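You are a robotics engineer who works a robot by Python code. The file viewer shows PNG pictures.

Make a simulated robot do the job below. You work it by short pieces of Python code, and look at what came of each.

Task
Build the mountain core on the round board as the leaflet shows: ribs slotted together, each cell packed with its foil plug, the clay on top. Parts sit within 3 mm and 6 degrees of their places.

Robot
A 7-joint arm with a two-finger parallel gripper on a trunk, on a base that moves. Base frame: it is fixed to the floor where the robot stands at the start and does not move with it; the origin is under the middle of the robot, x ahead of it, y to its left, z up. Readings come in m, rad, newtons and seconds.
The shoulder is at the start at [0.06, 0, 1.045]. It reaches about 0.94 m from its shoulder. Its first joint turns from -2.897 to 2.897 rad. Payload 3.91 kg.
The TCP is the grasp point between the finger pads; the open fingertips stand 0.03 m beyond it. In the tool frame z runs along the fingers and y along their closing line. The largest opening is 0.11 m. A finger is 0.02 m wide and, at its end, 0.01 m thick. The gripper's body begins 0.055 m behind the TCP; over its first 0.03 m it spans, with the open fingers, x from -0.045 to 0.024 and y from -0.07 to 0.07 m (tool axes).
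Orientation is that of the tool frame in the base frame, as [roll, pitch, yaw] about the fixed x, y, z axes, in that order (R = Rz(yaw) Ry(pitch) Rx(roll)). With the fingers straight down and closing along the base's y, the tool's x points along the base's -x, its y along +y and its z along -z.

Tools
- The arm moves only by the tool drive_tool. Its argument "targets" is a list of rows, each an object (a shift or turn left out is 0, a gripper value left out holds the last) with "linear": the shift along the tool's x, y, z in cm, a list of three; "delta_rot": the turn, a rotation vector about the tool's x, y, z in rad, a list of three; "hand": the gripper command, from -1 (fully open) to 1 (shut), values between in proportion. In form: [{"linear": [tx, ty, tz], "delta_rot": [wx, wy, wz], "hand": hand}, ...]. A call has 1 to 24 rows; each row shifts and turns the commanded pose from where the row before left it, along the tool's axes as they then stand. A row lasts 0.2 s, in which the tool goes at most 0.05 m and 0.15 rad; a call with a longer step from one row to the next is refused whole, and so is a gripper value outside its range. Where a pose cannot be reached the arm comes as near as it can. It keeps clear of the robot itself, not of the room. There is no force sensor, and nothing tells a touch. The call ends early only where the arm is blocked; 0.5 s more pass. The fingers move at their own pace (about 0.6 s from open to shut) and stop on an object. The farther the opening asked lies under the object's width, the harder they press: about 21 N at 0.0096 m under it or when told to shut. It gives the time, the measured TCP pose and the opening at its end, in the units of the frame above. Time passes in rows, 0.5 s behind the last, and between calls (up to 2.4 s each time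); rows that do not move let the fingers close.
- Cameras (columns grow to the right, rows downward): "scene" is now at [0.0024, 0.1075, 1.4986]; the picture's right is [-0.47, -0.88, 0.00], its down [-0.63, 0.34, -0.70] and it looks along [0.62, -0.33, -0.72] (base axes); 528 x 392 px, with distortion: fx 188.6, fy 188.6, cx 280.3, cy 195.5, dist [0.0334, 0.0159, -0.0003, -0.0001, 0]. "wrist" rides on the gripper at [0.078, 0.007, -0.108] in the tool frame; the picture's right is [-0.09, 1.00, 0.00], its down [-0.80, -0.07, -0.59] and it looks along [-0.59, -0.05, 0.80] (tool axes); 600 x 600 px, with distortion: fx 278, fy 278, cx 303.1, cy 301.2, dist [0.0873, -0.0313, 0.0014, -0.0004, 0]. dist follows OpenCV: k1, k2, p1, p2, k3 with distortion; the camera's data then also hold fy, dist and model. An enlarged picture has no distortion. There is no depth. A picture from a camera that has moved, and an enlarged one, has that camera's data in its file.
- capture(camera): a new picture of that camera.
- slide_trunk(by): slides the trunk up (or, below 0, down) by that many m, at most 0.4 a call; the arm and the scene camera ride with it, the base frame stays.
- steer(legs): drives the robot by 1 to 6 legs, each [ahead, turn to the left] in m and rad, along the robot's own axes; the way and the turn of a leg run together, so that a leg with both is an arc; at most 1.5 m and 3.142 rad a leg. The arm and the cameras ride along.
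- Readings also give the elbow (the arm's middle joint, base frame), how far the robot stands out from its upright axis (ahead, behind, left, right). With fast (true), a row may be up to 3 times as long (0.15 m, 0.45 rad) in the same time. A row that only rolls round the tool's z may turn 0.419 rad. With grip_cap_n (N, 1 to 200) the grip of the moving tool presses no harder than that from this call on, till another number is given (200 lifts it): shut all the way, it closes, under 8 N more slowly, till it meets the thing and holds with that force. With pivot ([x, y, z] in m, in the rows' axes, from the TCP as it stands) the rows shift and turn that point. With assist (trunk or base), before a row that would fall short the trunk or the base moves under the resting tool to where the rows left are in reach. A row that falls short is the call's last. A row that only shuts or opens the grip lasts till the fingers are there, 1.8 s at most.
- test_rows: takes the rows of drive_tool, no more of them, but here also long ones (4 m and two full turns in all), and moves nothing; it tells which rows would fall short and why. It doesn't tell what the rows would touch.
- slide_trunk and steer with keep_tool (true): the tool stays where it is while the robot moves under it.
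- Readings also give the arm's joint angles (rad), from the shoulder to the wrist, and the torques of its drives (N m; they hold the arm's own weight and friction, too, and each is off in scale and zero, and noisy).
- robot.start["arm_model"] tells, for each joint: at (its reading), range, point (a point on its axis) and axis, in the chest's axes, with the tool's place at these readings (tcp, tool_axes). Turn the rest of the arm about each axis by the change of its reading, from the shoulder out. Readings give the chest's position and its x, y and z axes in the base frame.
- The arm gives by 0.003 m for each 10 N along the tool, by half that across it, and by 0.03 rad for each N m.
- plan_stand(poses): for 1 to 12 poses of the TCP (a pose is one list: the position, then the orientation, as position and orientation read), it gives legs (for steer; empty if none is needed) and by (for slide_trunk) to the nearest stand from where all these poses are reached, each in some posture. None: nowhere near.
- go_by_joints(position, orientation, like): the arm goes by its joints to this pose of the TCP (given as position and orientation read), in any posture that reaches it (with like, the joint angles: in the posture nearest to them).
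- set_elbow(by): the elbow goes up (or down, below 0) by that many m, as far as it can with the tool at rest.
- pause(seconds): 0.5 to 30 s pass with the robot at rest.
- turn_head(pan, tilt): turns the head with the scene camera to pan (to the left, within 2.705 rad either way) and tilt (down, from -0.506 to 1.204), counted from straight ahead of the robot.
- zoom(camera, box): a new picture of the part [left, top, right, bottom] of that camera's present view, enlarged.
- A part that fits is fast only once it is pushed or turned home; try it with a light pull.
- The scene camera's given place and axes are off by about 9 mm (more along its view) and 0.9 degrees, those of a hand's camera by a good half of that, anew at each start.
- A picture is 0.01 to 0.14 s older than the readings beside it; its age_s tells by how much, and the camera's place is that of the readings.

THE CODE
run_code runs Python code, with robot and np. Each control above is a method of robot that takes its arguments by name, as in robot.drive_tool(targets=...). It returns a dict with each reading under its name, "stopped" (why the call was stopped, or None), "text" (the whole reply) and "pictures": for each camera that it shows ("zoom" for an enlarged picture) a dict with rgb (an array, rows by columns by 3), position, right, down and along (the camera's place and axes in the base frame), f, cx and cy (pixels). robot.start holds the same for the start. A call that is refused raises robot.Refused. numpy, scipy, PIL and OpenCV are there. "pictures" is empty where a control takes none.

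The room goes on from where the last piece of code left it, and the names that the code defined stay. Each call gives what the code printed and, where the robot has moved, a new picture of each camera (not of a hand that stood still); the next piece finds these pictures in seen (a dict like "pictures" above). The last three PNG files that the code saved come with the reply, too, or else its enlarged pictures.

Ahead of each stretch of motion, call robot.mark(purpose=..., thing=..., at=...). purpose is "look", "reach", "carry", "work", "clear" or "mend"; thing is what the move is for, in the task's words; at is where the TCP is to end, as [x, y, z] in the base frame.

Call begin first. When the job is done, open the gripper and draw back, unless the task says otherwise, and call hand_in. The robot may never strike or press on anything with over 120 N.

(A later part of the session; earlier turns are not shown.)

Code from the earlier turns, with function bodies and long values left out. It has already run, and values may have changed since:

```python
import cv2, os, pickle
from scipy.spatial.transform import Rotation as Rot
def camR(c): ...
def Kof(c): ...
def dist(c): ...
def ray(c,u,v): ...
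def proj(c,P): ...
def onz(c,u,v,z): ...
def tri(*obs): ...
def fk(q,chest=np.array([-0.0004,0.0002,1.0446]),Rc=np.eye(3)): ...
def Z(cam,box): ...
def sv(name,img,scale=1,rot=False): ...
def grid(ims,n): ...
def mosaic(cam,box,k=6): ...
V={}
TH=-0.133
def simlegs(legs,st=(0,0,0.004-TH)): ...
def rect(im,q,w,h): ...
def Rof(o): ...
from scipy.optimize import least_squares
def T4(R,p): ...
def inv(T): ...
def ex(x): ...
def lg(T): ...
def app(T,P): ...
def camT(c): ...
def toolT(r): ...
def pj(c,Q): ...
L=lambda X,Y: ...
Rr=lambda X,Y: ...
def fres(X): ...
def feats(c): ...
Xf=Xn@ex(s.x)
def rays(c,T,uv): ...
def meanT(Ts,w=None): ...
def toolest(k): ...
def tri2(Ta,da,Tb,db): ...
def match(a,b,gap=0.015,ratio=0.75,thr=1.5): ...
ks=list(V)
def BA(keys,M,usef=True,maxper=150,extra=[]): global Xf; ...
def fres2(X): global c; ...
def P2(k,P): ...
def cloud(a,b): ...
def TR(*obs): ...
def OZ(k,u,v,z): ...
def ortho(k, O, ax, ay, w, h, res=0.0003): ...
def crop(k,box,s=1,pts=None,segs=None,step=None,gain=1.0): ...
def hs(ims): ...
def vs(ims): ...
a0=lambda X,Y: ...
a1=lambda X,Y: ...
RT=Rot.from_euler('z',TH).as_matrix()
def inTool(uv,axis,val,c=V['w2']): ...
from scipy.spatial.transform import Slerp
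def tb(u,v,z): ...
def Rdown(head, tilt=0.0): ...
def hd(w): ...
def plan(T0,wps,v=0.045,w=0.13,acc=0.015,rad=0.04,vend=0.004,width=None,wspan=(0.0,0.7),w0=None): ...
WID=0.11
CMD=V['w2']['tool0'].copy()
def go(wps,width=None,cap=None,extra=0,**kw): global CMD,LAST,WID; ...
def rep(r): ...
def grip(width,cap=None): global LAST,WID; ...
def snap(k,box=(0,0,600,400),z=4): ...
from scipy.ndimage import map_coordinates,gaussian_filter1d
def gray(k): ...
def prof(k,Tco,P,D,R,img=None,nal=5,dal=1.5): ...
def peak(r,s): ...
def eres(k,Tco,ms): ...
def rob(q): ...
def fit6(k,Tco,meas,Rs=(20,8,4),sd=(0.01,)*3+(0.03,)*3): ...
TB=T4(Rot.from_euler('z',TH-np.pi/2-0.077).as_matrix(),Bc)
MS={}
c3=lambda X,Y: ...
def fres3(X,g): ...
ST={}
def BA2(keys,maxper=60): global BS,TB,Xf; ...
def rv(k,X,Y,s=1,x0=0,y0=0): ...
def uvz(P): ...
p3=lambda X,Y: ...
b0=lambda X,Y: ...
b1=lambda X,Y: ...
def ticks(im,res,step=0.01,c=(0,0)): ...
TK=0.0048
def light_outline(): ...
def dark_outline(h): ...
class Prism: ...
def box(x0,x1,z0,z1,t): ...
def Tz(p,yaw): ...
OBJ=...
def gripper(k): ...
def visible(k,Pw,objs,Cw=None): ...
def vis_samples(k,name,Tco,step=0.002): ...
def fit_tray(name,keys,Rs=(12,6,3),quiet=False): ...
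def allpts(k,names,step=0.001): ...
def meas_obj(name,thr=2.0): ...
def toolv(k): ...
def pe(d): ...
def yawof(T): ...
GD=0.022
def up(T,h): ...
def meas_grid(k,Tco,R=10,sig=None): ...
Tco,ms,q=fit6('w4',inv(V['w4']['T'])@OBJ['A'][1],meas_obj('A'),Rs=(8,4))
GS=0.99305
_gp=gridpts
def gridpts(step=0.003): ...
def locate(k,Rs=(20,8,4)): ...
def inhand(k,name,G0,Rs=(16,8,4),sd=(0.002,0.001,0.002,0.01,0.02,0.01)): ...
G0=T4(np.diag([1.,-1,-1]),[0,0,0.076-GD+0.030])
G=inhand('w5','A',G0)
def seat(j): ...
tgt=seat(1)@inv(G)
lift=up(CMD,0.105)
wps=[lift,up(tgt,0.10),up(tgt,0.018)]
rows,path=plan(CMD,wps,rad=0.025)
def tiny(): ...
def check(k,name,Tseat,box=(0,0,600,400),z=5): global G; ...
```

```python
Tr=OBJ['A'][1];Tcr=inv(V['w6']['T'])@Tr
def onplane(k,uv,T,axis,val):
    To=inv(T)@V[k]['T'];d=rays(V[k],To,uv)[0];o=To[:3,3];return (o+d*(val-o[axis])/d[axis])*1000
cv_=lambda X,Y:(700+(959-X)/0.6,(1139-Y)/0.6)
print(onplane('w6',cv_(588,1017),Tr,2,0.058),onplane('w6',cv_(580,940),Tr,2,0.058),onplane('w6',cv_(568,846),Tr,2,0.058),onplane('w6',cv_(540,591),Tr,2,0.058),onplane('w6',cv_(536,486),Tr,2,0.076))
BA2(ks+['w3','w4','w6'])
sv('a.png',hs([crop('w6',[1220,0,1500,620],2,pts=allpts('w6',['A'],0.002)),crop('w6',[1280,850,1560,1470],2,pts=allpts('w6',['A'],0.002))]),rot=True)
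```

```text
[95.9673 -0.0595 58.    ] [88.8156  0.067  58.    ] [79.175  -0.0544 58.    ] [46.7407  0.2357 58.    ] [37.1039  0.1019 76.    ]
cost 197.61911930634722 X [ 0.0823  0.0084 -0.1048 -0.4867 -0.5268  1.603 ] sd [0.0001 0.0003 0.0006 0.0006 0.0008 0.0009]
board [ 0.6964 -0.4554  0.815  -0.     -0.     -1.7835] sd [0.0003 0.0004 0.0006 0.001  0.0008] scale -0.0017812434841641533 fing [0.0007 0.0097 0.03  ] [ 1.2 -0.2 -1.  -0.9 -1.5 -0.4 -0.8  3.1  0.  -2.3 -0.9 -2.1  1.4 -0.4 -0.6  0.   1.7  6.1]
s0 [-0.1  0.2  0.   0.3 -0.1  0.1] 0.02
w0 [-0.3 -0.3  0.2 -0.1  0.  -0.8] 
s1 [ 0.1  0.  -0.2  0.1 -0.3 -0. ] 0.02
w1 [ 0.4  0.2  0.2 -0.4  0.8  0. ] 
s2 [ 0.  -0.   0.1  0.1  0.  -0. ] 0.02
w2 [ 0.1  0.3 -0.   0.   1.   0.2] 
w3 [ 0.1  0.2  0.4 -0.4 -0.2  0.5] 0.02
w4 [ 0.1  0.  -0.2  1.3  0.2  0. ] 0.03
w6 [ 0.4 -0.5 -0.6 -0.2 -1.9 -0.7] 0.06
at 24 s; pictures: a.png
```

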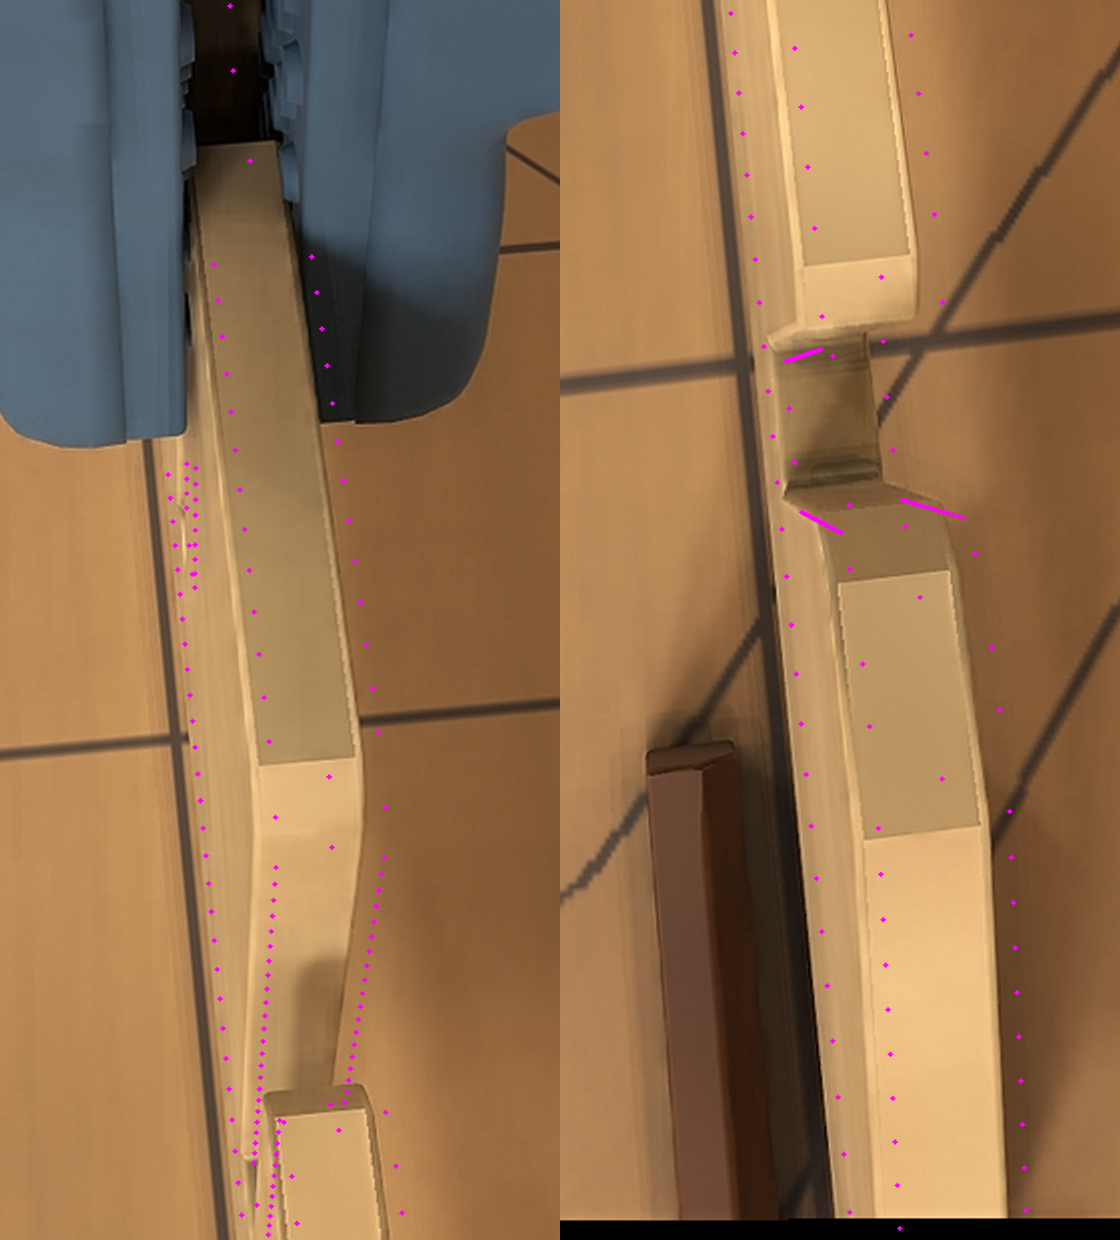

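```python
o=light_outline();o[4,0]=0.096;o[-3,0]=-0.0955
LR=Prism(o,TK)
for n in 'ABC': OBJ[n][0]=LR
locate('w6',Rs=(8,4))
ims=[ticks(ortho('w6',app(TB,[x,-0.021,0]),TB[:3,0],TB[:3,1],500,700,0.0001),0.0001,0.005,c=(x,-0.021)) for x in (-0.112,0.110)]
sv('a.png',hs(ims))
print(app(inv(TB),V['w6']['T'][:3,3]))
G=inhand('w6','A',G);print(pe(lg(inv(seat(1))@OBJ['A'][1])))
```

```text
w6 grid (286, 0.11) vs reading mm [ 0.58 -0.54 -1.14] mrad [ 0.1 -1.6 -0.7] | vs cmd mm [ 1.28 -1.69  1.35] mrad [-0.1 -1.5  2.7]
[0.0841 0.0353 0.2062]
A in hand (286, 0.58) origin [-0.15  0.94 86.49] change mm [ 0.23 -0.02  0.21] mrad [-0.4 -0.2  0.2]
mm [ 2.13  2.12 14.69] mrad [-4.7 -6.5 -1.2]
at 24 s; pictures: a.png
```

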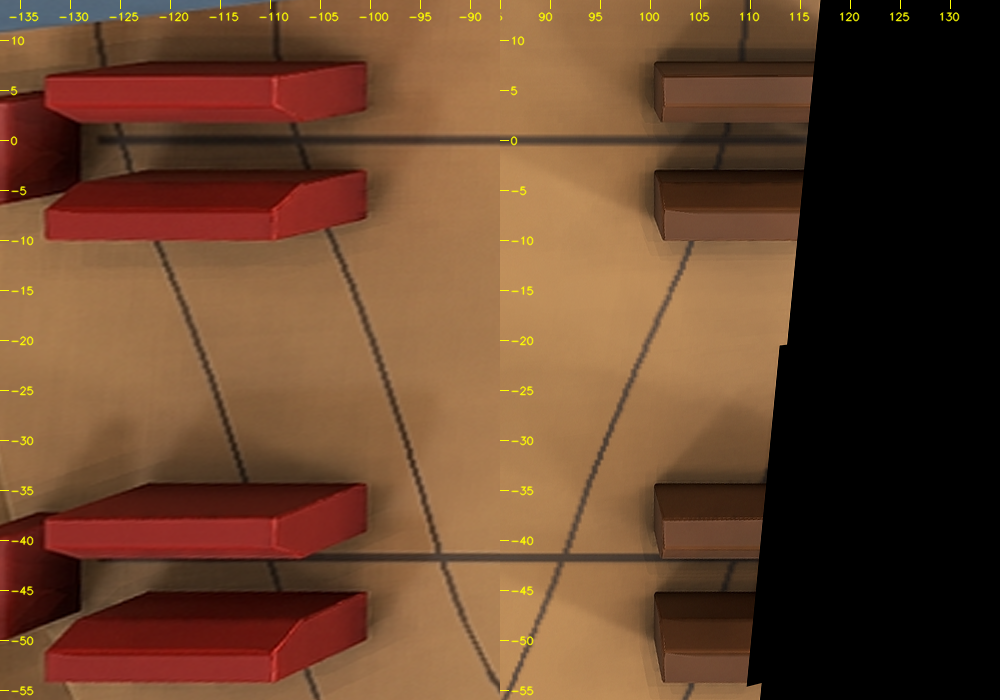

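```python
for k in MS: MS[k]=(MS[k][0]*0.9897/GS,)+MS[k][1:]
GS=0.9897;ST['g'][16]=0
import inspect
_ls=least_squares
def least_squares(f,x0,**kw):
    if len(x0)>20: return _ls(lambda x:np.r_[f(x),x[16]/0.0002],x0,**kw)
    return _ls(f,x0,**kw)
BA2(ks+['w3','w4','w6'])
OBJ['A'][1]=toolv('w6')@G
locate('w6',Rs=(8,4));G=inhand('w6','A',G);print(pe(lg(inv(seat(1))@OBJ['A'][1])))
def corr(k,Tpart):
    # command that takes the held part to Tpart, from what view k shows
    return Tpart@inv(G)@inv(toolv(k))@V[k]['cmd']
r=go([corr('w6',up(seat(1),0.012)),corr('w6',up(seat(1),0.005))],v=0.005,acc=0.003,vend=0.002,rad=0.002,extra=1)
d=check('w7','A',seat(1));tiny()
```

```text
cost 200.04502745816785 X [ 0.0822  0.0084 -0.1046 -0.4869 -0.5268  1.6029] sd [0.0001 0.0003 0.0006 0.0006 0.0008 0.0009]
board [ 0.6962 -0.4552  0.8152 -0.     -0.     -1.7834] sd [0.0003 0.0003 0.0006 0.001  0.0002] scale 6.889959804398504e-05 fing [0.0006 0.0097 0.03  ] [ 0.9 -0.3 -1.3 -1.  -1.4 -0.5 -0.7  3.  -0.2 -2.6 -0.6 -1.8  1.8 -0.5 -1.1 -0.   2.2  5.5]
s0 [-0.1  0.   0.1  0.2 -0.1  0.1] 0.02
w0 [-0.6 -0.4  0.2 -0.2 -0.1 -0.9] 
s1 [ 0.1  0.  -0.3  0.1 -0.3 -0. ] 0.02
w1 [ 0.2  0.3  0.3 -0.6  0.6 -0.1] 
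s2 [-0.   0.1  0.1  0.2  0.  -0. ] 0.02
w2 [-0.   0.4  0.1 -0.2  0.8  0.1] 
w3 [ 0.3  0.   0.5 -0.2  0.   0.6] 0.02
w4 [ 0.3 -0.1 -0.4  1.4  0.4  0.1] 0.02
w6 [ 0.3 -0.1 -0.8 -0.1 -1.8 -0.6] 0.06
w6 grid (288, 0.11) vs reading mm [ 0.29 -0.13 -0.89] mrad [ 0.3 -1.4 -0.7] | vs cmd mm [ 1.   -1.27  1.6 ] mrad [ 0.1 -1.4  2.8]
A in hand (284, 0.58) origin [-0.29  0.94 86.69] change mm [-0.14 -0.01 -0.2 ] mrad [-0.2  0.1  0.2]
mm [ 1.85  1.99 13.98] mrad [-4.8 -6.5 -1.1]
t 25.7 uvz [ 0.79   -0.3624  0.9072] err(tool) mm [0.8 0.9 1.3] mrad [-1.2 -3.5  2.4] w 0.0043 elbow [ 0.477 -0.274  1.254] chest z 1.1346
  q [0.401, 1.159, 0.178, 0.939, -0.18, 1.049, -1.747] tq [-0.2, -25.25, 2.02, -6.39, 0.08, 0.17, -0.04]
w7 (1942, 2890, 3)
w7 grid (269, 0.12) vs reading mm [-0.03 -0.79 -0.25] mrad [ 0.8  2.4 -0.4] | vs cmd mm [ 0.63 -0.17  0.76] mrad [-0.1 -1.3  2.6]
A in hand (292, 0.37) origin [-0.47  0.29 85.73] change mm [-0.18  0.64  0.97] mrad [8.2 4.  0.2]
part vs seat mm [-0.54 -0.49  6.8 ] mrad [8.  3.9 0.3]
at 26 s; pictures: scene, wrist, a.png
```

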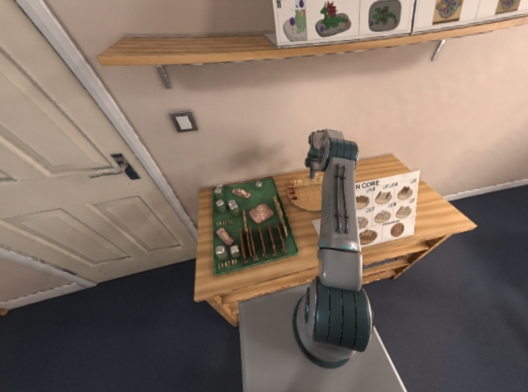

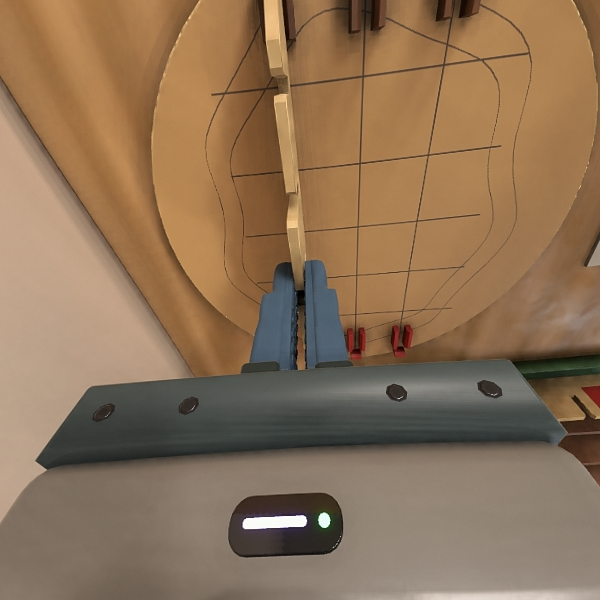

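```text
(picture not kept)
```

```python
def cmpv(a,b,boxes,s=2):
    out=[]
    for bx in boxes:
        A=crop(a,bx,s);dx=V[b]['cx']-V[a]['cx'];dy=V[b]['cy']-V[a]['cy']
        B=crop(b,[bx[0]+dx,bx[1]+dy,bx[2]+dx+0.01,bx[3]+dy+0.01],s)[:A.shape[0],:A.shape[1]]
        ga=cv2.cvtColor(A,cv2.COLOR_RGB2GRAY);gb=cv2.cvtColor(B,cv2.COLOR_RGB2GRAY)
        out.append(np.dstack([ga,gb,gb]))
    return hs(out)
bx=[[1220,0,1500,620],[1280,850,1560,1470]]
sv('a.png',hs([cmpv('w6','w7',bx,1.5),cmpv('w5','w7',bx,1.5)]),rot=True)
```

```text
at 26 s; pictures: a.png
```

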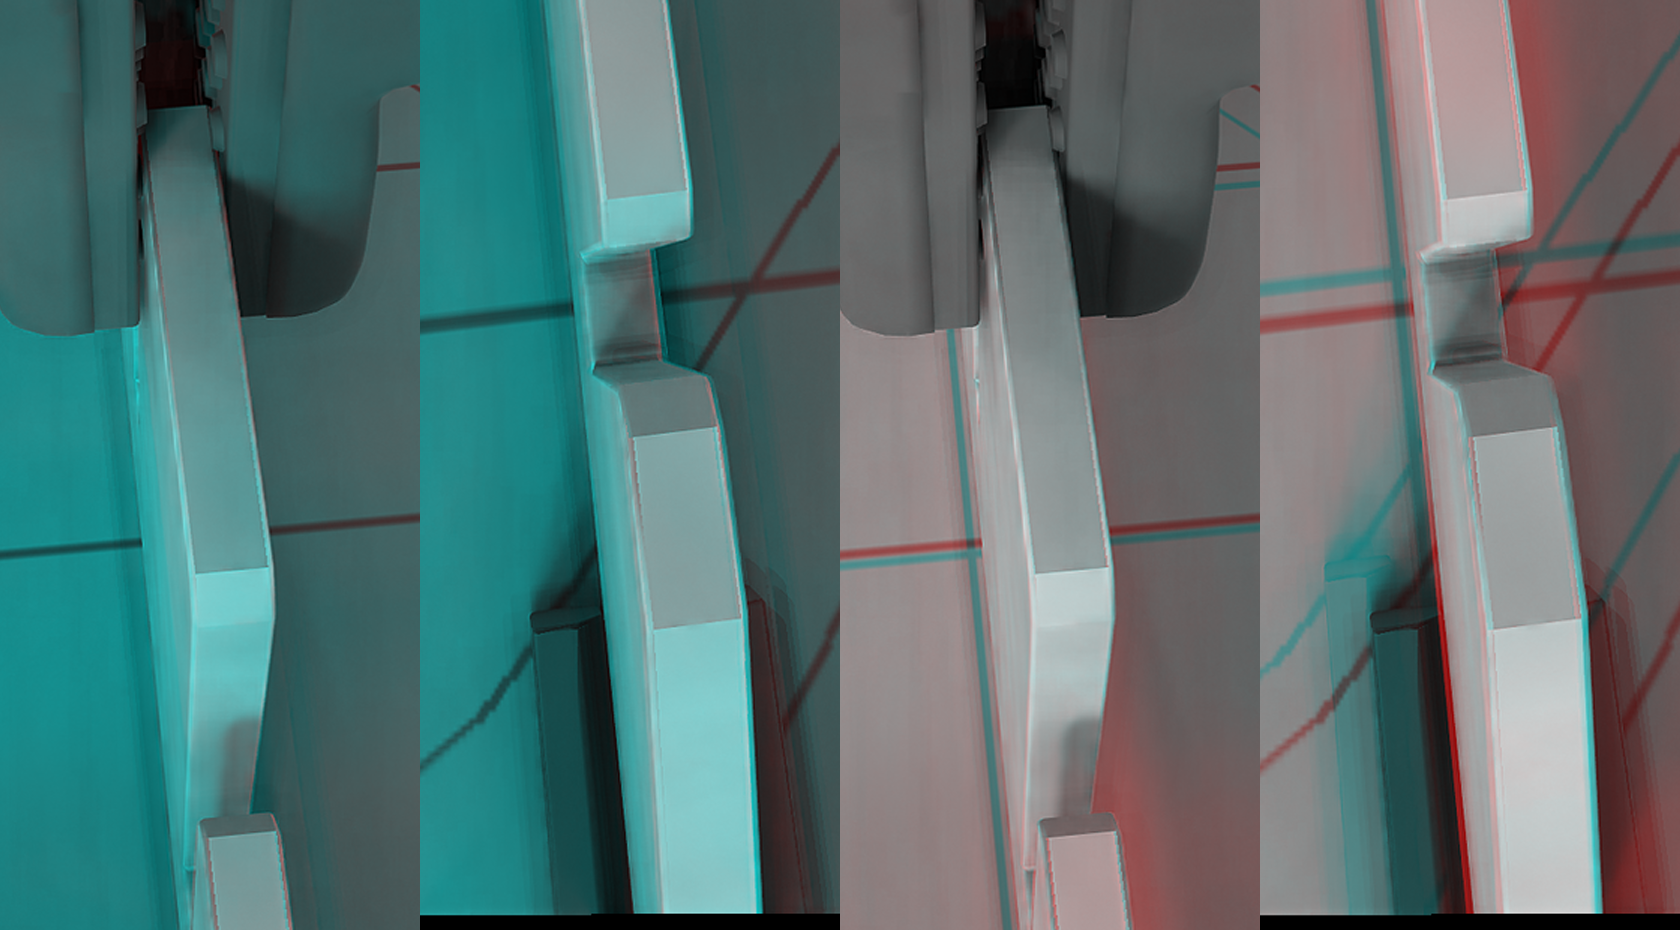

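```python
G=T4(np.diag([1.,-1,-1]),[-0.0004,0.0004,0.0861])
def part(k): return toolv(k)@G
print(pe(lg(inv(seat(1))@part('w7'))))
robot.mark(purpose='work',thing='first light rib',at=list((seat(1)@inv(G))[:3,3]))
r=go([corr('w7',up(seat(1),-0.002))],v=0.003,acc=0.002,vend=0.001,extra=1)
snap('w8',z=5);OBJ['A'][1]=part('w8');locate('w8');print(pe(lg(inv(seat(1))@part('w8'))))
sv('a.png',cmpv('w7','w8',bx,1),rot=True)
```

```text
mm [-0.47 -0.59  6.42] mrad [10.6  3.8 -1.8]
t 26.7 uvz [ 0.793  -0.3621  0.9   ] err(tool) mm [ 0.1 -0.5  0.1] mrad [-0.7  2.7  5.2] w 0.0041 elbow [ 0.482 -0.27   1.244] chest z 1.1346
  q [0.393, 1.18, 0.171, 0.913, -0.187, 1.059, -1.744] tq [-0.34, -24.45, 1.27, -5.34, -0.06, -0.52, 0.02]
w8 (1942, 2890, 3)
w8 grid (255, 0.08) vs reading mm [-0.07  0.11 -0.34] mrad [ 1.8 -0.3 -1. ] | vs cmd mm [ 0.12 -0.07 -0.82] mrad [1.  2.2 4. ]
mm [-0.22 -0.01 -0.42] mrad [ 1.1 -3.4 -1.3]
at 27 s; pictures: scene, wrist, a.png
```

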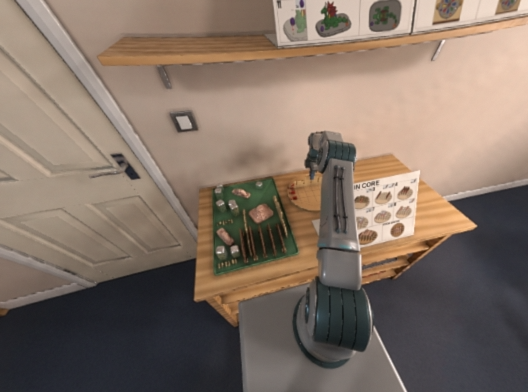

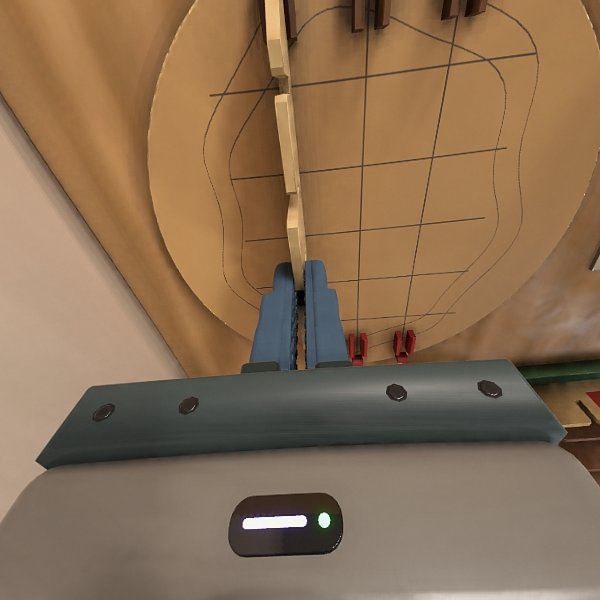

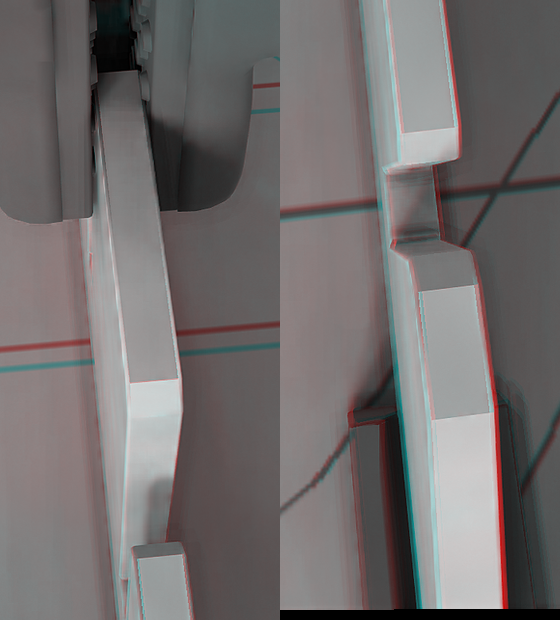

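```python
C8=CMD.copy()
r=go([up(C8,-0.003)],v=0.003,acc=0.003,vend=0.003)
snap('w9',z=3);locate('w9');print(pe(lg(inv(seat(1))@part('w9'))))
r=go([up(C8,0.004)],v=0.004,acc=0.004,vend=0.003,extra=1)
snap('w10',z=5);locate('w10');print(pe(lg(inv(seat(1))@part('w10'))))
sv('a.png',cmpv('w8','w10',bx,1),rot=True)
```

```text
t 27.4 uvz [ 0.7929 -0.3621  0.9   ] err(tool) mm [ 0.  -0.4 -2.9] mrad [-0.7  2.7  5.2] w 0.0044 elbow [ 0.482 -0.27   1.244] chest z 1.1347
  q [0.391, 1.182, 0.171, 0.911, -0.187, 1.061, -1.744] tq [-1.02, -20.56, 1.68, -3.44, 0.15, 0.19, -0.01]
w9 (1165, 1734, 3)
w9 grid (267, 0.06) vs reading mm [-0.09  0.17 -0.45] mrad [ 1.8  0.7 -0.9] | vs cmd mm [ 0.05  0.11 -3.93] mrad [0.5 3.1 4.1]
mm [-0.2  -0.23 -0.31] mrad [ 0.6 -4.4 -1.5]
t 28.4 uvz [ 0.7927 -0.3617  0.9035] err(tool) mm [-0.3 -0.1  0.6] mrad [-3.7  2.7  5.2] w 0.0044 elbow [ 0.483 -0.275  1.244] chest z 1.1346
  q [0.393, 1.178, 0.173, 0.911, -0.185, 1.07, -1.745] tq [-0.37, -26.96, 1.68, -5.7, 0.02, 0.13, -0.03]
w10 (1942, 2890, 3)
w10 grid (260, 0.11) vs reading mm [ 0.2   0.11 -0.07] mrad [-0.2 -0.5 -1.1] | vs cmd mm [0.13 0.19 0.6 ] mrad [-4.1  1.5  3.4]
mm [-0.25 -0.7   2.17] mrad [-4.  -2.8 -0.8]
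at 28 s; pictures: scene, wrist, a.png
```

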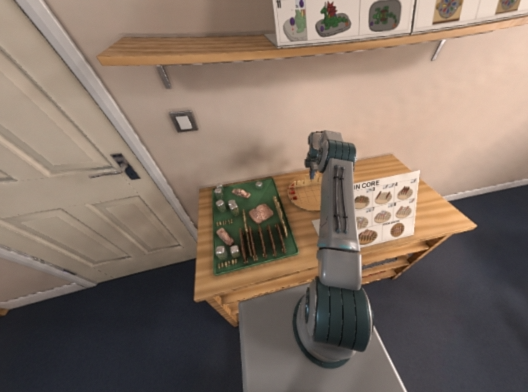

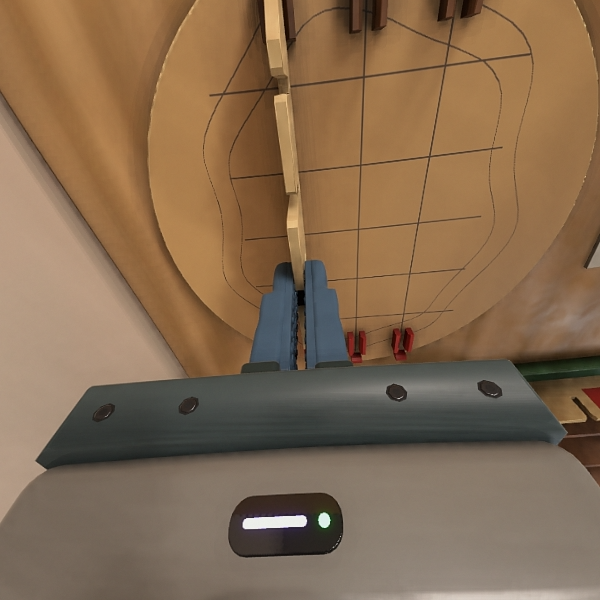

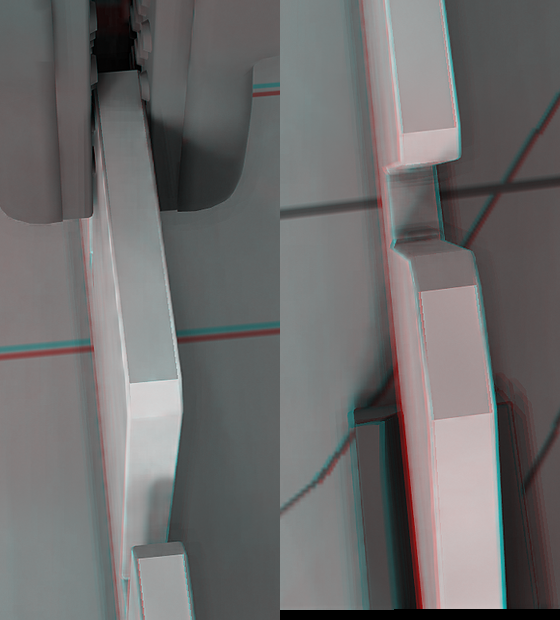

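```python
def plan(T0,wps,v=0.045,w=0.14,acc=0.014,rad=0.04,vend=None,width=None,wspan=(0.0,0.7),w0=None,slow0=None,slow1=None):
    Ts=[T0]+list(wps); ts=[0.];PP=[T0[:3,3]];RR=[Rot.from_matrix(T0[:3,:3])]
    for A,B in zip(Ts,Ts[1:]):
        d=max(np.linalg.norm(B[:3,3]-A[:3,3]),np.linalg.norm(lg(inv(A)@B)[3:])*0.045/w,1e-6)
        ts.append(ts[-1]+d);PP.append(B[:3,3]);RR.append(Rot.from_matrix(B[:3,:3]))
    ts=np.array(ts);PP=np.array(PP);sl=Slerp(ts,Rot.concatenate(RR));Ltot=ts[-1]
    lin=lambda s:T4(sl(np.clip(s,0,Ltot)).as_matrix(),[np.interp(s,ts,PP[:,i]) for i in range(3)])
    def mix(A,B,t): return T4(A[:3,:3]@Rot.from_rotvec(lg(inv(A)@B)[3:]*t).as_matrix(),A[:3,3]*(1-t)+B[:3,3]*t)
    rads=np.broadcast_to(rad,len(ts)-2)
    def at(s):
        for i in range(1,len(ts)-1):
            r=min(rads[i-1],0.5*(ts[i]-ts[i-1]),0.5*(ts[i+1]-ts[i]))
            if abs(s-ts[i])<r:
                t=(s-ts[i]+r)/(2*r);A,B,C=lin(ts[i]-r),Ts[i],lin(ts[i]+r)
                return mix(mix(A,B,t),mix(B,C,t),t)
        return lin(s)
    sg=np.linspace(0,Ltot,2001);sm=(sg[1:]+sg[:-1])/2
    vl=np.minimum(v,np.sqrt(2*acc*np.minimum(sm,Ltot-sm)))
    if slow0: vl=np.minimum(vl,np.sqrt(slow0[1]**2+2*acc*np.maximum(0,sm-slow0[0])))
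    if slow1: vl=np.minimum(vl,np.sqrt(slow1[1]**2+2*acc*np.maximum(0,Ltot-sm-slow1[0])))
    tt=np.r_[0,np.cumsum(np.diff(sg)/vl)];n=max(1,int(np.ceil(tt[-1])))
    ss=np.interp((np.arange(n)+1)/n*tt[-1],tt,sg)
    rows=[];P=T0;path=[]
    for i,s_ in enumerate(ss):
        N=at(s_);d=lg(inv(P)@N);P=N;path.append(N)
        row=dict(linear=[float(x) for x in d[:3]*100],delta_rot=[float(x) for x in d[3:]])
        if width is not None:
            f=s_/Ltot
            if f>wspan[0]:
                t=min(1,(f-wspan[0])/(wspan[1]-wspan[0]));a=WID if w0 is None else w0
                row['hand']=hd(a+(width-a)*t)
        rows.append(row)
    return rows,path
def refit(k):
    # tray ribs again, in the refined frame
    for n in k: fit_tray(n,['s0','s1','w1','w2','w3','w4'],Rs=(12,6,3))
r=go([up(C8,0.0005)],v=0.003,acc=0.003)
robot.mark(purpose='clear',thing='first light rib',at=list(up(CMD,0.06)[:3,3]))
r=grip(0.020)
OBJ['A'][1]=Tz(tb(0.6578,-0.1617,0.8045),TH+np.pi)
refit(['B','C','D1','D2','D3','D4','D5'])
OBJ['A'][1]=seat(1)
snap('w11',z=5);locate('w11')
sv('a.png',crop('w11',[700,0,2300,1900],0.5,pts=allpts('w11',['A'],0.004)),rot=True)
```

```text
t 29.1 uvz [ 0.7917 -0.3626  0.9008] err(tool) mm [ 0.7  0.8 -0.2] mrad [-3.7  2.7  6.2] w 0.0044 elbow [ 0.482 -0.271  1.242] chest z 1.1346
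  q [0.391, 1.183, 0.171, 0.906, -0.187, 1.07, -1.744] tq [-0.63, -25.82, 1.32, -5.96, -0.02, -0.03, 0.0]
t 29.8 uvz [ 0.7925 -0.3604  0.9012] err(tool) mm [-1.6  0.1 -0.6] mrad [-3.7  2.7  6.2] w 0.0202 elbow [ 0.484 -0.272  1.245] chest z 1.1346
  q [0.391, 1.185, 0.171, 0.906, -0.187, 1.07, -1.744] tq [-0.35, -26.56, 1.58, -6.12, 0.0, 0.16, -0.02]
B [ 0.6311 -0.1373  0.8044] yaw 0.0065 [('s0', 556, 0.2), ('s1', 524, 0.3), ('w1', 14, 0.6), ('w2', 53, 0.7), ('w3', 507, 0.4), ('w4', 307, 0.4)]
C [0.5887 0.0327 0.8043] yaw 3.1381 [('s0', 526, 0.5), ('s1', 552, 0.4), ('w1', 2, 0.6), ('w2', 162, 0.2), ('w3', 393, 0.5), ('w4', 52, 0.5)]
D1 [0.5126 0.0591 0.8044] yaw -0.0031 [('s0', 337, 0.3), ('s1', 333, 0.4), ('w2', 218, 0.5), ('w3', 24, 0.6)]
D2 [0.5125 0.0172 0.8044] yaw -0.0046 [('s0', 330, 0.3), ('s1', 342, 0.3), ('w1', 83, 0.5), ('w2', 237, 0.4), ('w3', 121, 0.6)]
D3 [ 0.5122 -0.0248  0.8045] yaw -0.0037 [('s0', 338, 0.3), ('s1', 341, 0.4), ('w1', 197, 0.4), ('w2', 306, 0.4), ('w3', 132, 0.5), ('w4', 27, 0.8)]
D4 [ 0.5121 -0.0667  0.8044] yaw -0.0044 [('s0', 325, 0.2), ('s1', 316, 0.3), ('w1', 281, 0.4), ('w2', 335, 0.4), ('w3', 127, 0.5), ('w4', 65, 1.2)]
D5 [ 0.5119 -0.1085  0.8042] yaw -0.0048 [('s0', 307, 0.2), ('s1', 306, 0.3), ('w1', 223, 0.4), ('w2', 225, 0.4), ('w3', 124, 0.4), ('w4', 91, 0.7)]
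w11 (1942, 2890, 3)
w11 grid (253, 0.15) vs reading mm [ 0.86 -0.34  0.73] mrad [-1.   0.4 -1.6] | vs cmd mm [ 0.23 -0.17  0.22] mrad [-5.1  2.4  3.9]
at 30 s; pictures: scene, wrist, a.png
```

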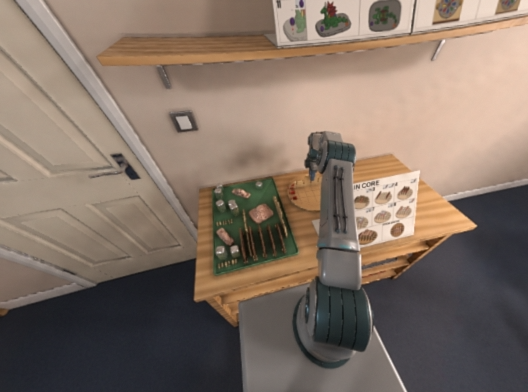

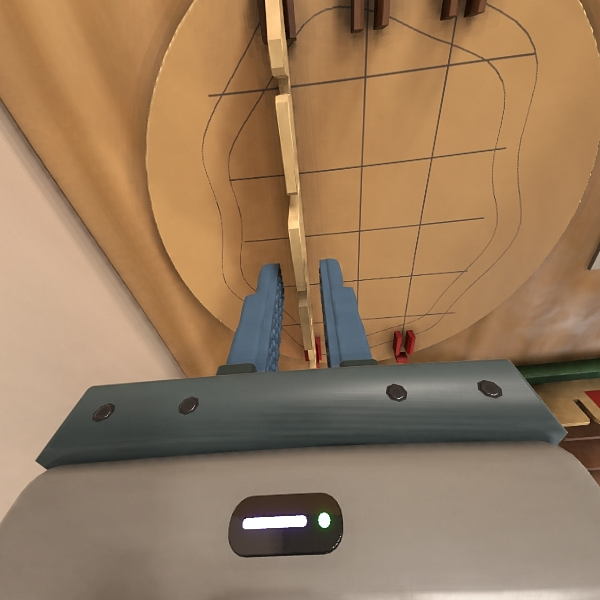

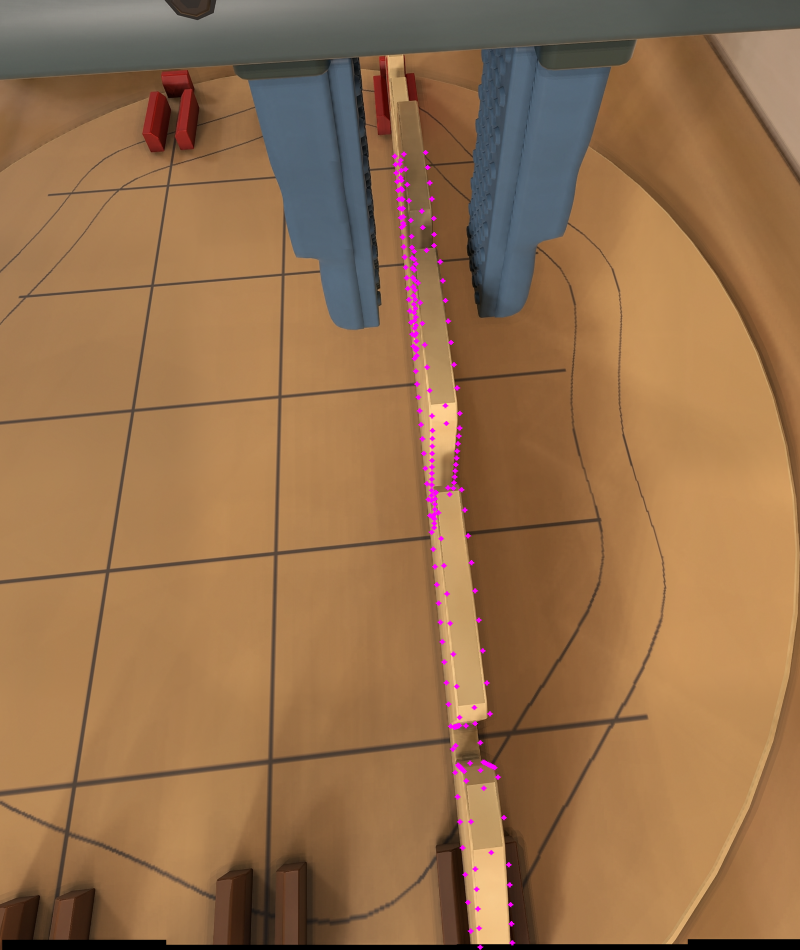

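```python
def fit_seated(k,n,Tseat):
    T0=Tseat;Tf=lambda x:T0@ex(np.r_[x[0],x[1],0,x[2],0,x[3]]);x=np.zeros(4)
    for R in (14,7,4):
        OBJ[n][1]=Tf(x);ms=meas_obj(n)(k,inv(V[k]['T'])@Tf(x),R)
        x=least_squares(lambda x:np.r_[rob(eres(k,inv(V[k]['T'])@Tf(x),ms)/max(1,R/4)),x/[0.001,0.001,0.005,0.005]],x,x_scale=0.001).x
    OBJ[n][1]=Tf(x);print(n,'seated dx,dy mm',np.round(x[:2]*1000,2),'roll,yaw mrad',np.round(x[2:]*1000,1),len(ms[0]),np.median(abs(eres(k,inv(V[k]['T'])@Tf(x),ms))).round(2))
fit_seated('w11','A',seat(1))
ERR=ex(np.array([0,0,0.0008,0,0,0.003]));Ei=inv(ERR)
TBr=OBJ['B'][1]
G0=T4(np.diag([-1.,1,-1]),[0,0,0.084])
gB=TBr@inv(G0)
def atz(T,z): T=T.copy();T[2,3]=z;return T
robot.mark(purpose='reach',thing='second light rib',at=list(gB[:3,3]))
r=go([atz(CMD,0.965),atz(gB,0.965)@Ei,gB@Ei],rad=0.03,slow0=(0.025,0.02),slow1=(0.04,0.015))
snap('w12',z=5);locate('w12')
print('tool vs grasp',pe(lg(inv(gB)@toolv('w12'))))
sv('a.png',crop('w12',[700,0,2300,1900],0.4,pts=allpts('w12',['B'],0.004)),rot=True)
```

```text
A seated dx,dy mm [-0.4  -0.34] roll,yaw mrad [ 0.2 -0.4] 407 0.4
t 34.0 uvz [ 0.632  -0.1363  0.8901] err(tool) mm [-0.9  1.  -0.9] mrad [-0.6  6.   1.1] w 0.0202 elbow [ 0.433 -0.109  1.386] chest z 1.1357
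  q [-0.119, 0.763, -0.14, 1.887, 0.197, 0.511, -0.185] tq [-0.06, -18.85, -0.21, -3.41, -0.02, -0.03, -0.01]
w12 (1942, 2890, 3)
w12 grid (57, 0.03) vs reading mm [ 0.66 -0.8  -0.01] mrad [ 1.1 -0.1 -0.7] | vs cmd mm [-0.11  0.26 -1.16] mrad [ 0.7  5.8 -0.5]
tool vs grasp mm [-0.11  0.26 -1.96] mrad [ 0.7  5.8 -3.5]
at 34 s; pictures: scene, wrist, a.png
```

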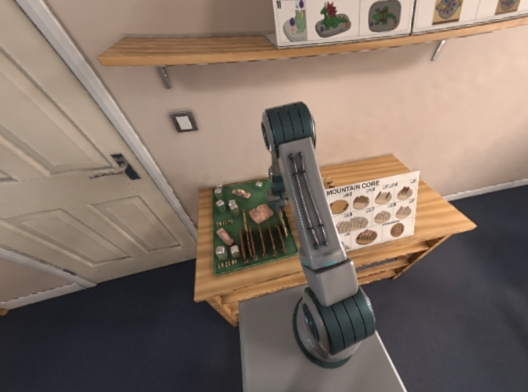

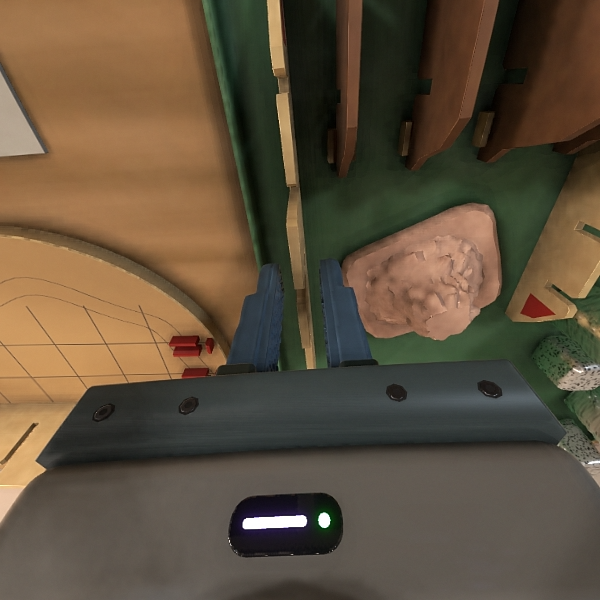

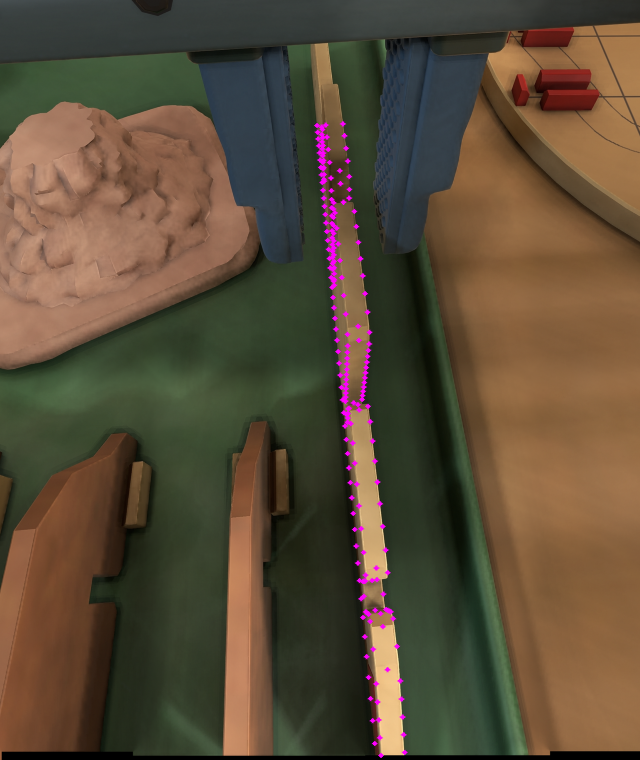

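```python
def take(k,name,Gn,Tsrc=None):
    # in-hand pose: along the rib, height and pitch from where it stood; the rest from the pads
    global G
    Tsrc=OBJ[name][1] if Tsrc is None else Tsrc
    Gm=inv(toolv(k))@Tsrc;d=lg(inv(Gn)@Gm)
    G=Gn@ex(np.array([d[0],0,d[2],0,d[4],0]));G[1,3]=0.0003
    print('G origin',np.round(G[:3,3]*1000,2),'pitch',round(d[4]*1000,1))
r=grip(0.0)
snap('w13',z=3);locate('w13');take('w13','B',G0)
tgt=seat(0)@inv(G)
robot.mark(purpose='carry',thing='second light rib',at=list(tgt[:3,3]))
ERR2=ex(np.array([0,0,0.001,0,0,0]))
r=go([up(CMD,0.105),up(tgt,0.10),up(tgt,0.016)],rad=0.02,slow0=(0.015,0.015),slow1=(0.03,0.015),extra=1)
def check(k,name,Tseat,z=5):
    snap(k,z=z);OBJ[name][1]=part(k);locate(k);OBJ[name][1]=part(k)
    d=lg(inv(Tseat)@part(k));print('part vs seat',pe(d))
    Tco,ms,q=fit6(k,inv(Xf)@G,meas_obj(name),Rs=(12,6,4),sd=(0.0005,0.0005,0.0005,0.003,0.003,0.003));print('   image fit vs G',q,pe(lg(inv(G)@Xf@Tco)))
    return d
d=check('w14','B',seat(0))
sv('a.png',crop('w14',[700,0,2300,1900],0.5,pts=allpts('w14',['B','A'],0.004)),rot=True)
```

```text
t 34.5 uvz [ 0.6319 -0.1362  0.8901] err(tool) mm [-0.9  1.1 -0.9] mrad [-0.6  7.  -0.9] w 0.0044 elbow [ 0.433 -0.109  1.386] chest z 1.1357
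  q [-0.119, 0.763, -0.14, 1.887, 0.197, 0.511, -0.185] tq [-0.35, -19.38, -0.68, -3.43, 0.08, 0.03, -0.02]
w13 (1165, 1734, 3)
w13 grid (56, 0.01) vs reading mm [ 0.7  -0.7  -0.22] mrad [ 0.6 -0.8  0.7] | vs cmd mm [-0.1   0.47 -1.38] mrad [ 0.4  5.6 -0.2]
G origin [-0.38  0.3  86.18] pitch -5.6
t 39.1 uvz [ 0.7496 -0.3593  0.9186] err(tool) mm [-0.4 -0.5 -1.2] mrad [1.6 3.4 3.2] w 0.0044 elbow [ 0.495 -0.18   1.282] chest z 1.1346
  q [0.068, 1.086, -0.529, 1.187, 0.56, 1.016, 0.979] tq [-0.83, -25.41, -3.42, -5.0, 0.07, -0.04, -0.04]
w14 (1942, 2890, 3)
w14 grid (175, 0.07) vs reading mm [ 0.3  -0.19  0.86] mrad [ 2.4  1.  -0.1] | vs cmd mm [-0.46 -0.75 -0.32] mrad [4.5 4.2 2.9]
part vs seat mm [ 0.11 -1.14 16.31] mrad [-4.5  4.2 -2.9]
   image fit vs G (263, 0.38) mm [-0.05 -0.16 -0.18] mrad [1.6 0.8 0.4]
at 39 s; pictures: scene, wrist, a.png
```

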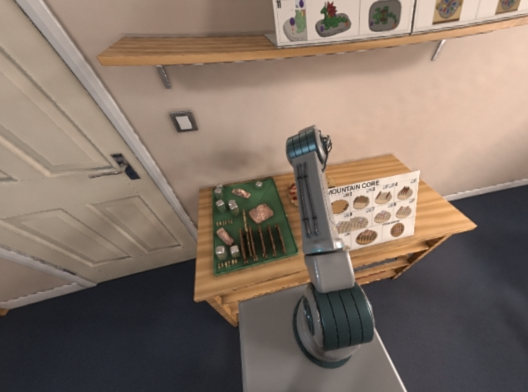

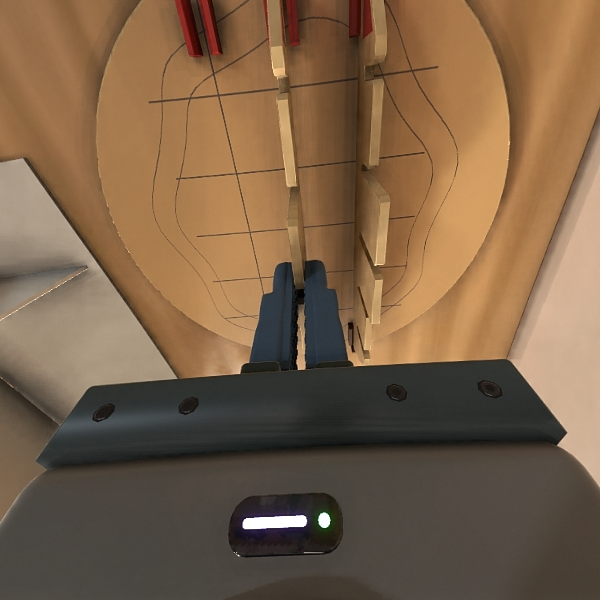

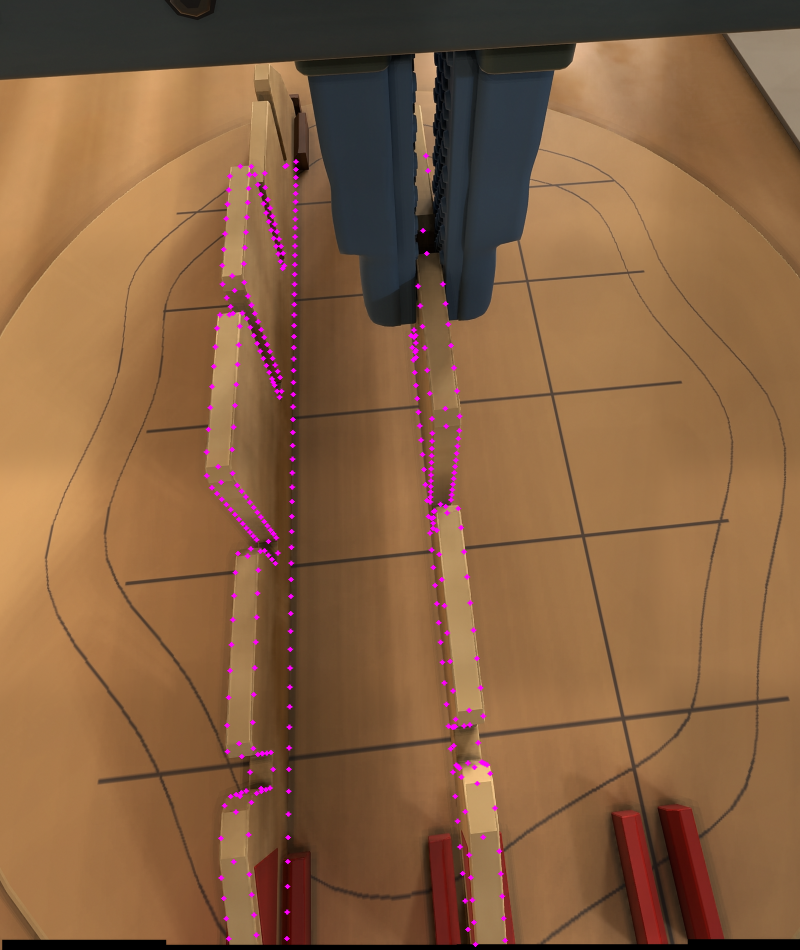

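```python
def corr(k,Tpart,gain=0.7):
    e=lg(inv(V[k]['cmd'])@toolv(k));e[2]=0
    return Tpart@inv(G)@inv(ex(gain*e))
r=go([corr('w14',up(seat(0),0.011)),corr('w14',up(seat(0),-0.0012))],v=0.005,acc=0.004,rad=0.002,extra=1)
d=check('w15','B',seat(0),z=4);tiny()
```

```text
t 40.6 uvz [ 0.7503 -0.3594  0.9019] err(tool) mm [-0.7 -0.3 -1.7] mrad [0.6 1.3 2.2] w 0.0044 elbow [ 0.497 -0.18   1.274] chest z 1.1346
  q [0.07, 1.108, -0.518, 1.189, 0.567, 0.981, 0.974] tq [-0.12, -22.65, -2.87, -4.35, 0.15, 0.01, -0.09]
w15 (1554, 2312, 3)
w15 grid (169, 0.06) vs reading mm [ 0.54 -0.03  0.38] mrad [1.1 1.  0.5] | vs cmd mm [-0.66 -0.58 -1.49] mrad [1.4 1.8 3.6]
part vs seat mm [0.43 0.09 0.29] mrad [ 1.8 -1.1 -1.6]
   image fit vs G (267, 0.48) mm [-0.06 -0.5  -0.03] mrad [-1.8  0.4  0.1]
at 41 s; pictures: scene, wrist, a.png
```

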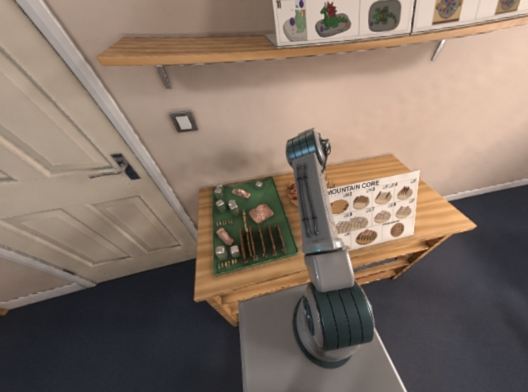

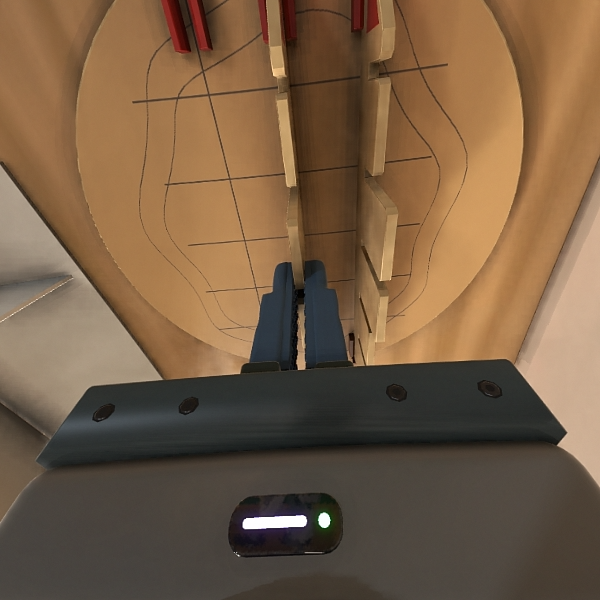

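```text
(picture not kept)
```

```python
robot.mark(purpose='clear',thing='second light rib',at=list(atz(CMD,0.965)[:3,3]))
r=grip(0.018)
OBJ['B'][1]=seat(0)
snap('w16',z=4);locate('w16');fit_seated('w16','B',seat(0));fit_seated('w16','A',seat(1))
G0=T4(np.diag([1.,-1,-1]),[0.014,0,0.084])
gC=OBJ['C'][1]@inv(G0);print(uvz(gC[:3,3]))
robot.mark(purpose='reach',thing='third light rib',at=list(gC[:3,3]))
r=go([atz(CMD,0.965),atz(gC,0.965),up(gC,-0.001)],rad=0.03,slow0=(0.025,0.02),slow1=(0.04,0.012))
snap('w17',z=4)
def locate2(k,names,Rs=(16,8,4),grid=True):
    # camera pose from the grid and from parts that stand still, with the reading as prior
    T0=V[k]['tool0'];x=lg(inv(T0)@toolv(k));Tc=lambda x:T0@ex(x)@Xf
    for R in Rs:
        V[k]['T']=Tc(x);ms=[(OBJ[n][1],meas_obj(n)(k,inv(Tc(x))@OBJ[n][1],R),max(1.5,R/3)) for n in names]
        if grid: ms.append((TB,meas_grid(k,inv(Tc(x))@TB,R),max(0.5,R/6)))
        ms=[m for m in ms if len(m[1][0])]
        x=least_squares(lambda x:np.r_[np.concatenate([rob(eres(k,inv(Tc(x))@T,m)/s) for T,m,s in ms]),x/([0.0005]*3+[0.001]*3)],x,x_scale=0.001).x
    V[k]['T']=Tc(x);print(k,[(len(m[0]),float(np.median(abs(eres(k,inv(Tc(x))@T,m))).round(1))) for T,m,s in ms],'vs reading',pe(x),'| vs cmd',pe(lg(inv(V[k]['cmd'])@toolv(k))))
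locate2('w17',['C','D1','D2','D3','D4','D5'],grid=False)
print('tool vs grasp',pe(lg(inv(gC)@toolv('w17'))))
sv('a.png',crop('w17',[500,0,1900,1500],0.6,pts=allpts('w17',['C','D1','D2'],0.004)),rot=True)
```

```text
t 41.6 uvz [ 0.7497 -0.3586  0.8995] err(tool) mm [ 0.  -1.   0.7] mrad [0.6 1.3 0.2] w 0.0183 elbow [ 0.497 -0.18   1.274] chest z 1.1346
  q [0.07, 1.11, -0.517, 1.189, 0.569, 0.979, 0.974] tq [-0.45, -24.73, -3.82, -4.79, 0.03, -0.01, 0.01]
w16 (1554, 2312, 3)
w16 grid (162, 0.05) vs reading mm [-0.04  0.22 -0.38] mrad [0.8 1.  2.2] | vs cmd mm [-0.32 -0.58 -0.05] mrad [1.4 1.8 3.3]
B seated dx,dy mm [ 0.4  -0.45] roll,yaw mrad [-1.3 -1.6] 392 0.62
A seated dx,dy mm [-0.39 -0.25] roll,yaw mrad [ 1.  -0.4] 371 0.48
[0.6027 0.0326 0.8883]
t 46.3 uvz [0.6024 0.0331 0.8882] err(tool) mm [ 0.3  0.4 -0.9] mrad [1.6 3.  2.1] w 0.0183 elbow [ 0.407 -0.008  1.383] chest z 1.1345
  q [-0.469, 0.763, -0.133, 1.89, 0.192, 0.504, 0.188] tq [-0.37, -18.89, -0.65, -3.5, 0.05, 0.01, -0.04]
w17 (1554, 2312, 3)
w17 [(364, 1.5), (139, 1.7), (111, 2.1), (119, 1.7), (103, 2.0), (60, 1.6)] vs reading mm [ 0. -0.  0.] mrad [ 0.  0. -0.] | vs cmd mm [ 0.4   0.42 -1.48] mrad [1.3 3.2 2. ]
tool vs grasp mm [ 0.4   0.42 -0.48] mrad [1.3 3.2 2. ]
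at 46 s; pictures: scene, wrist, a.png
```

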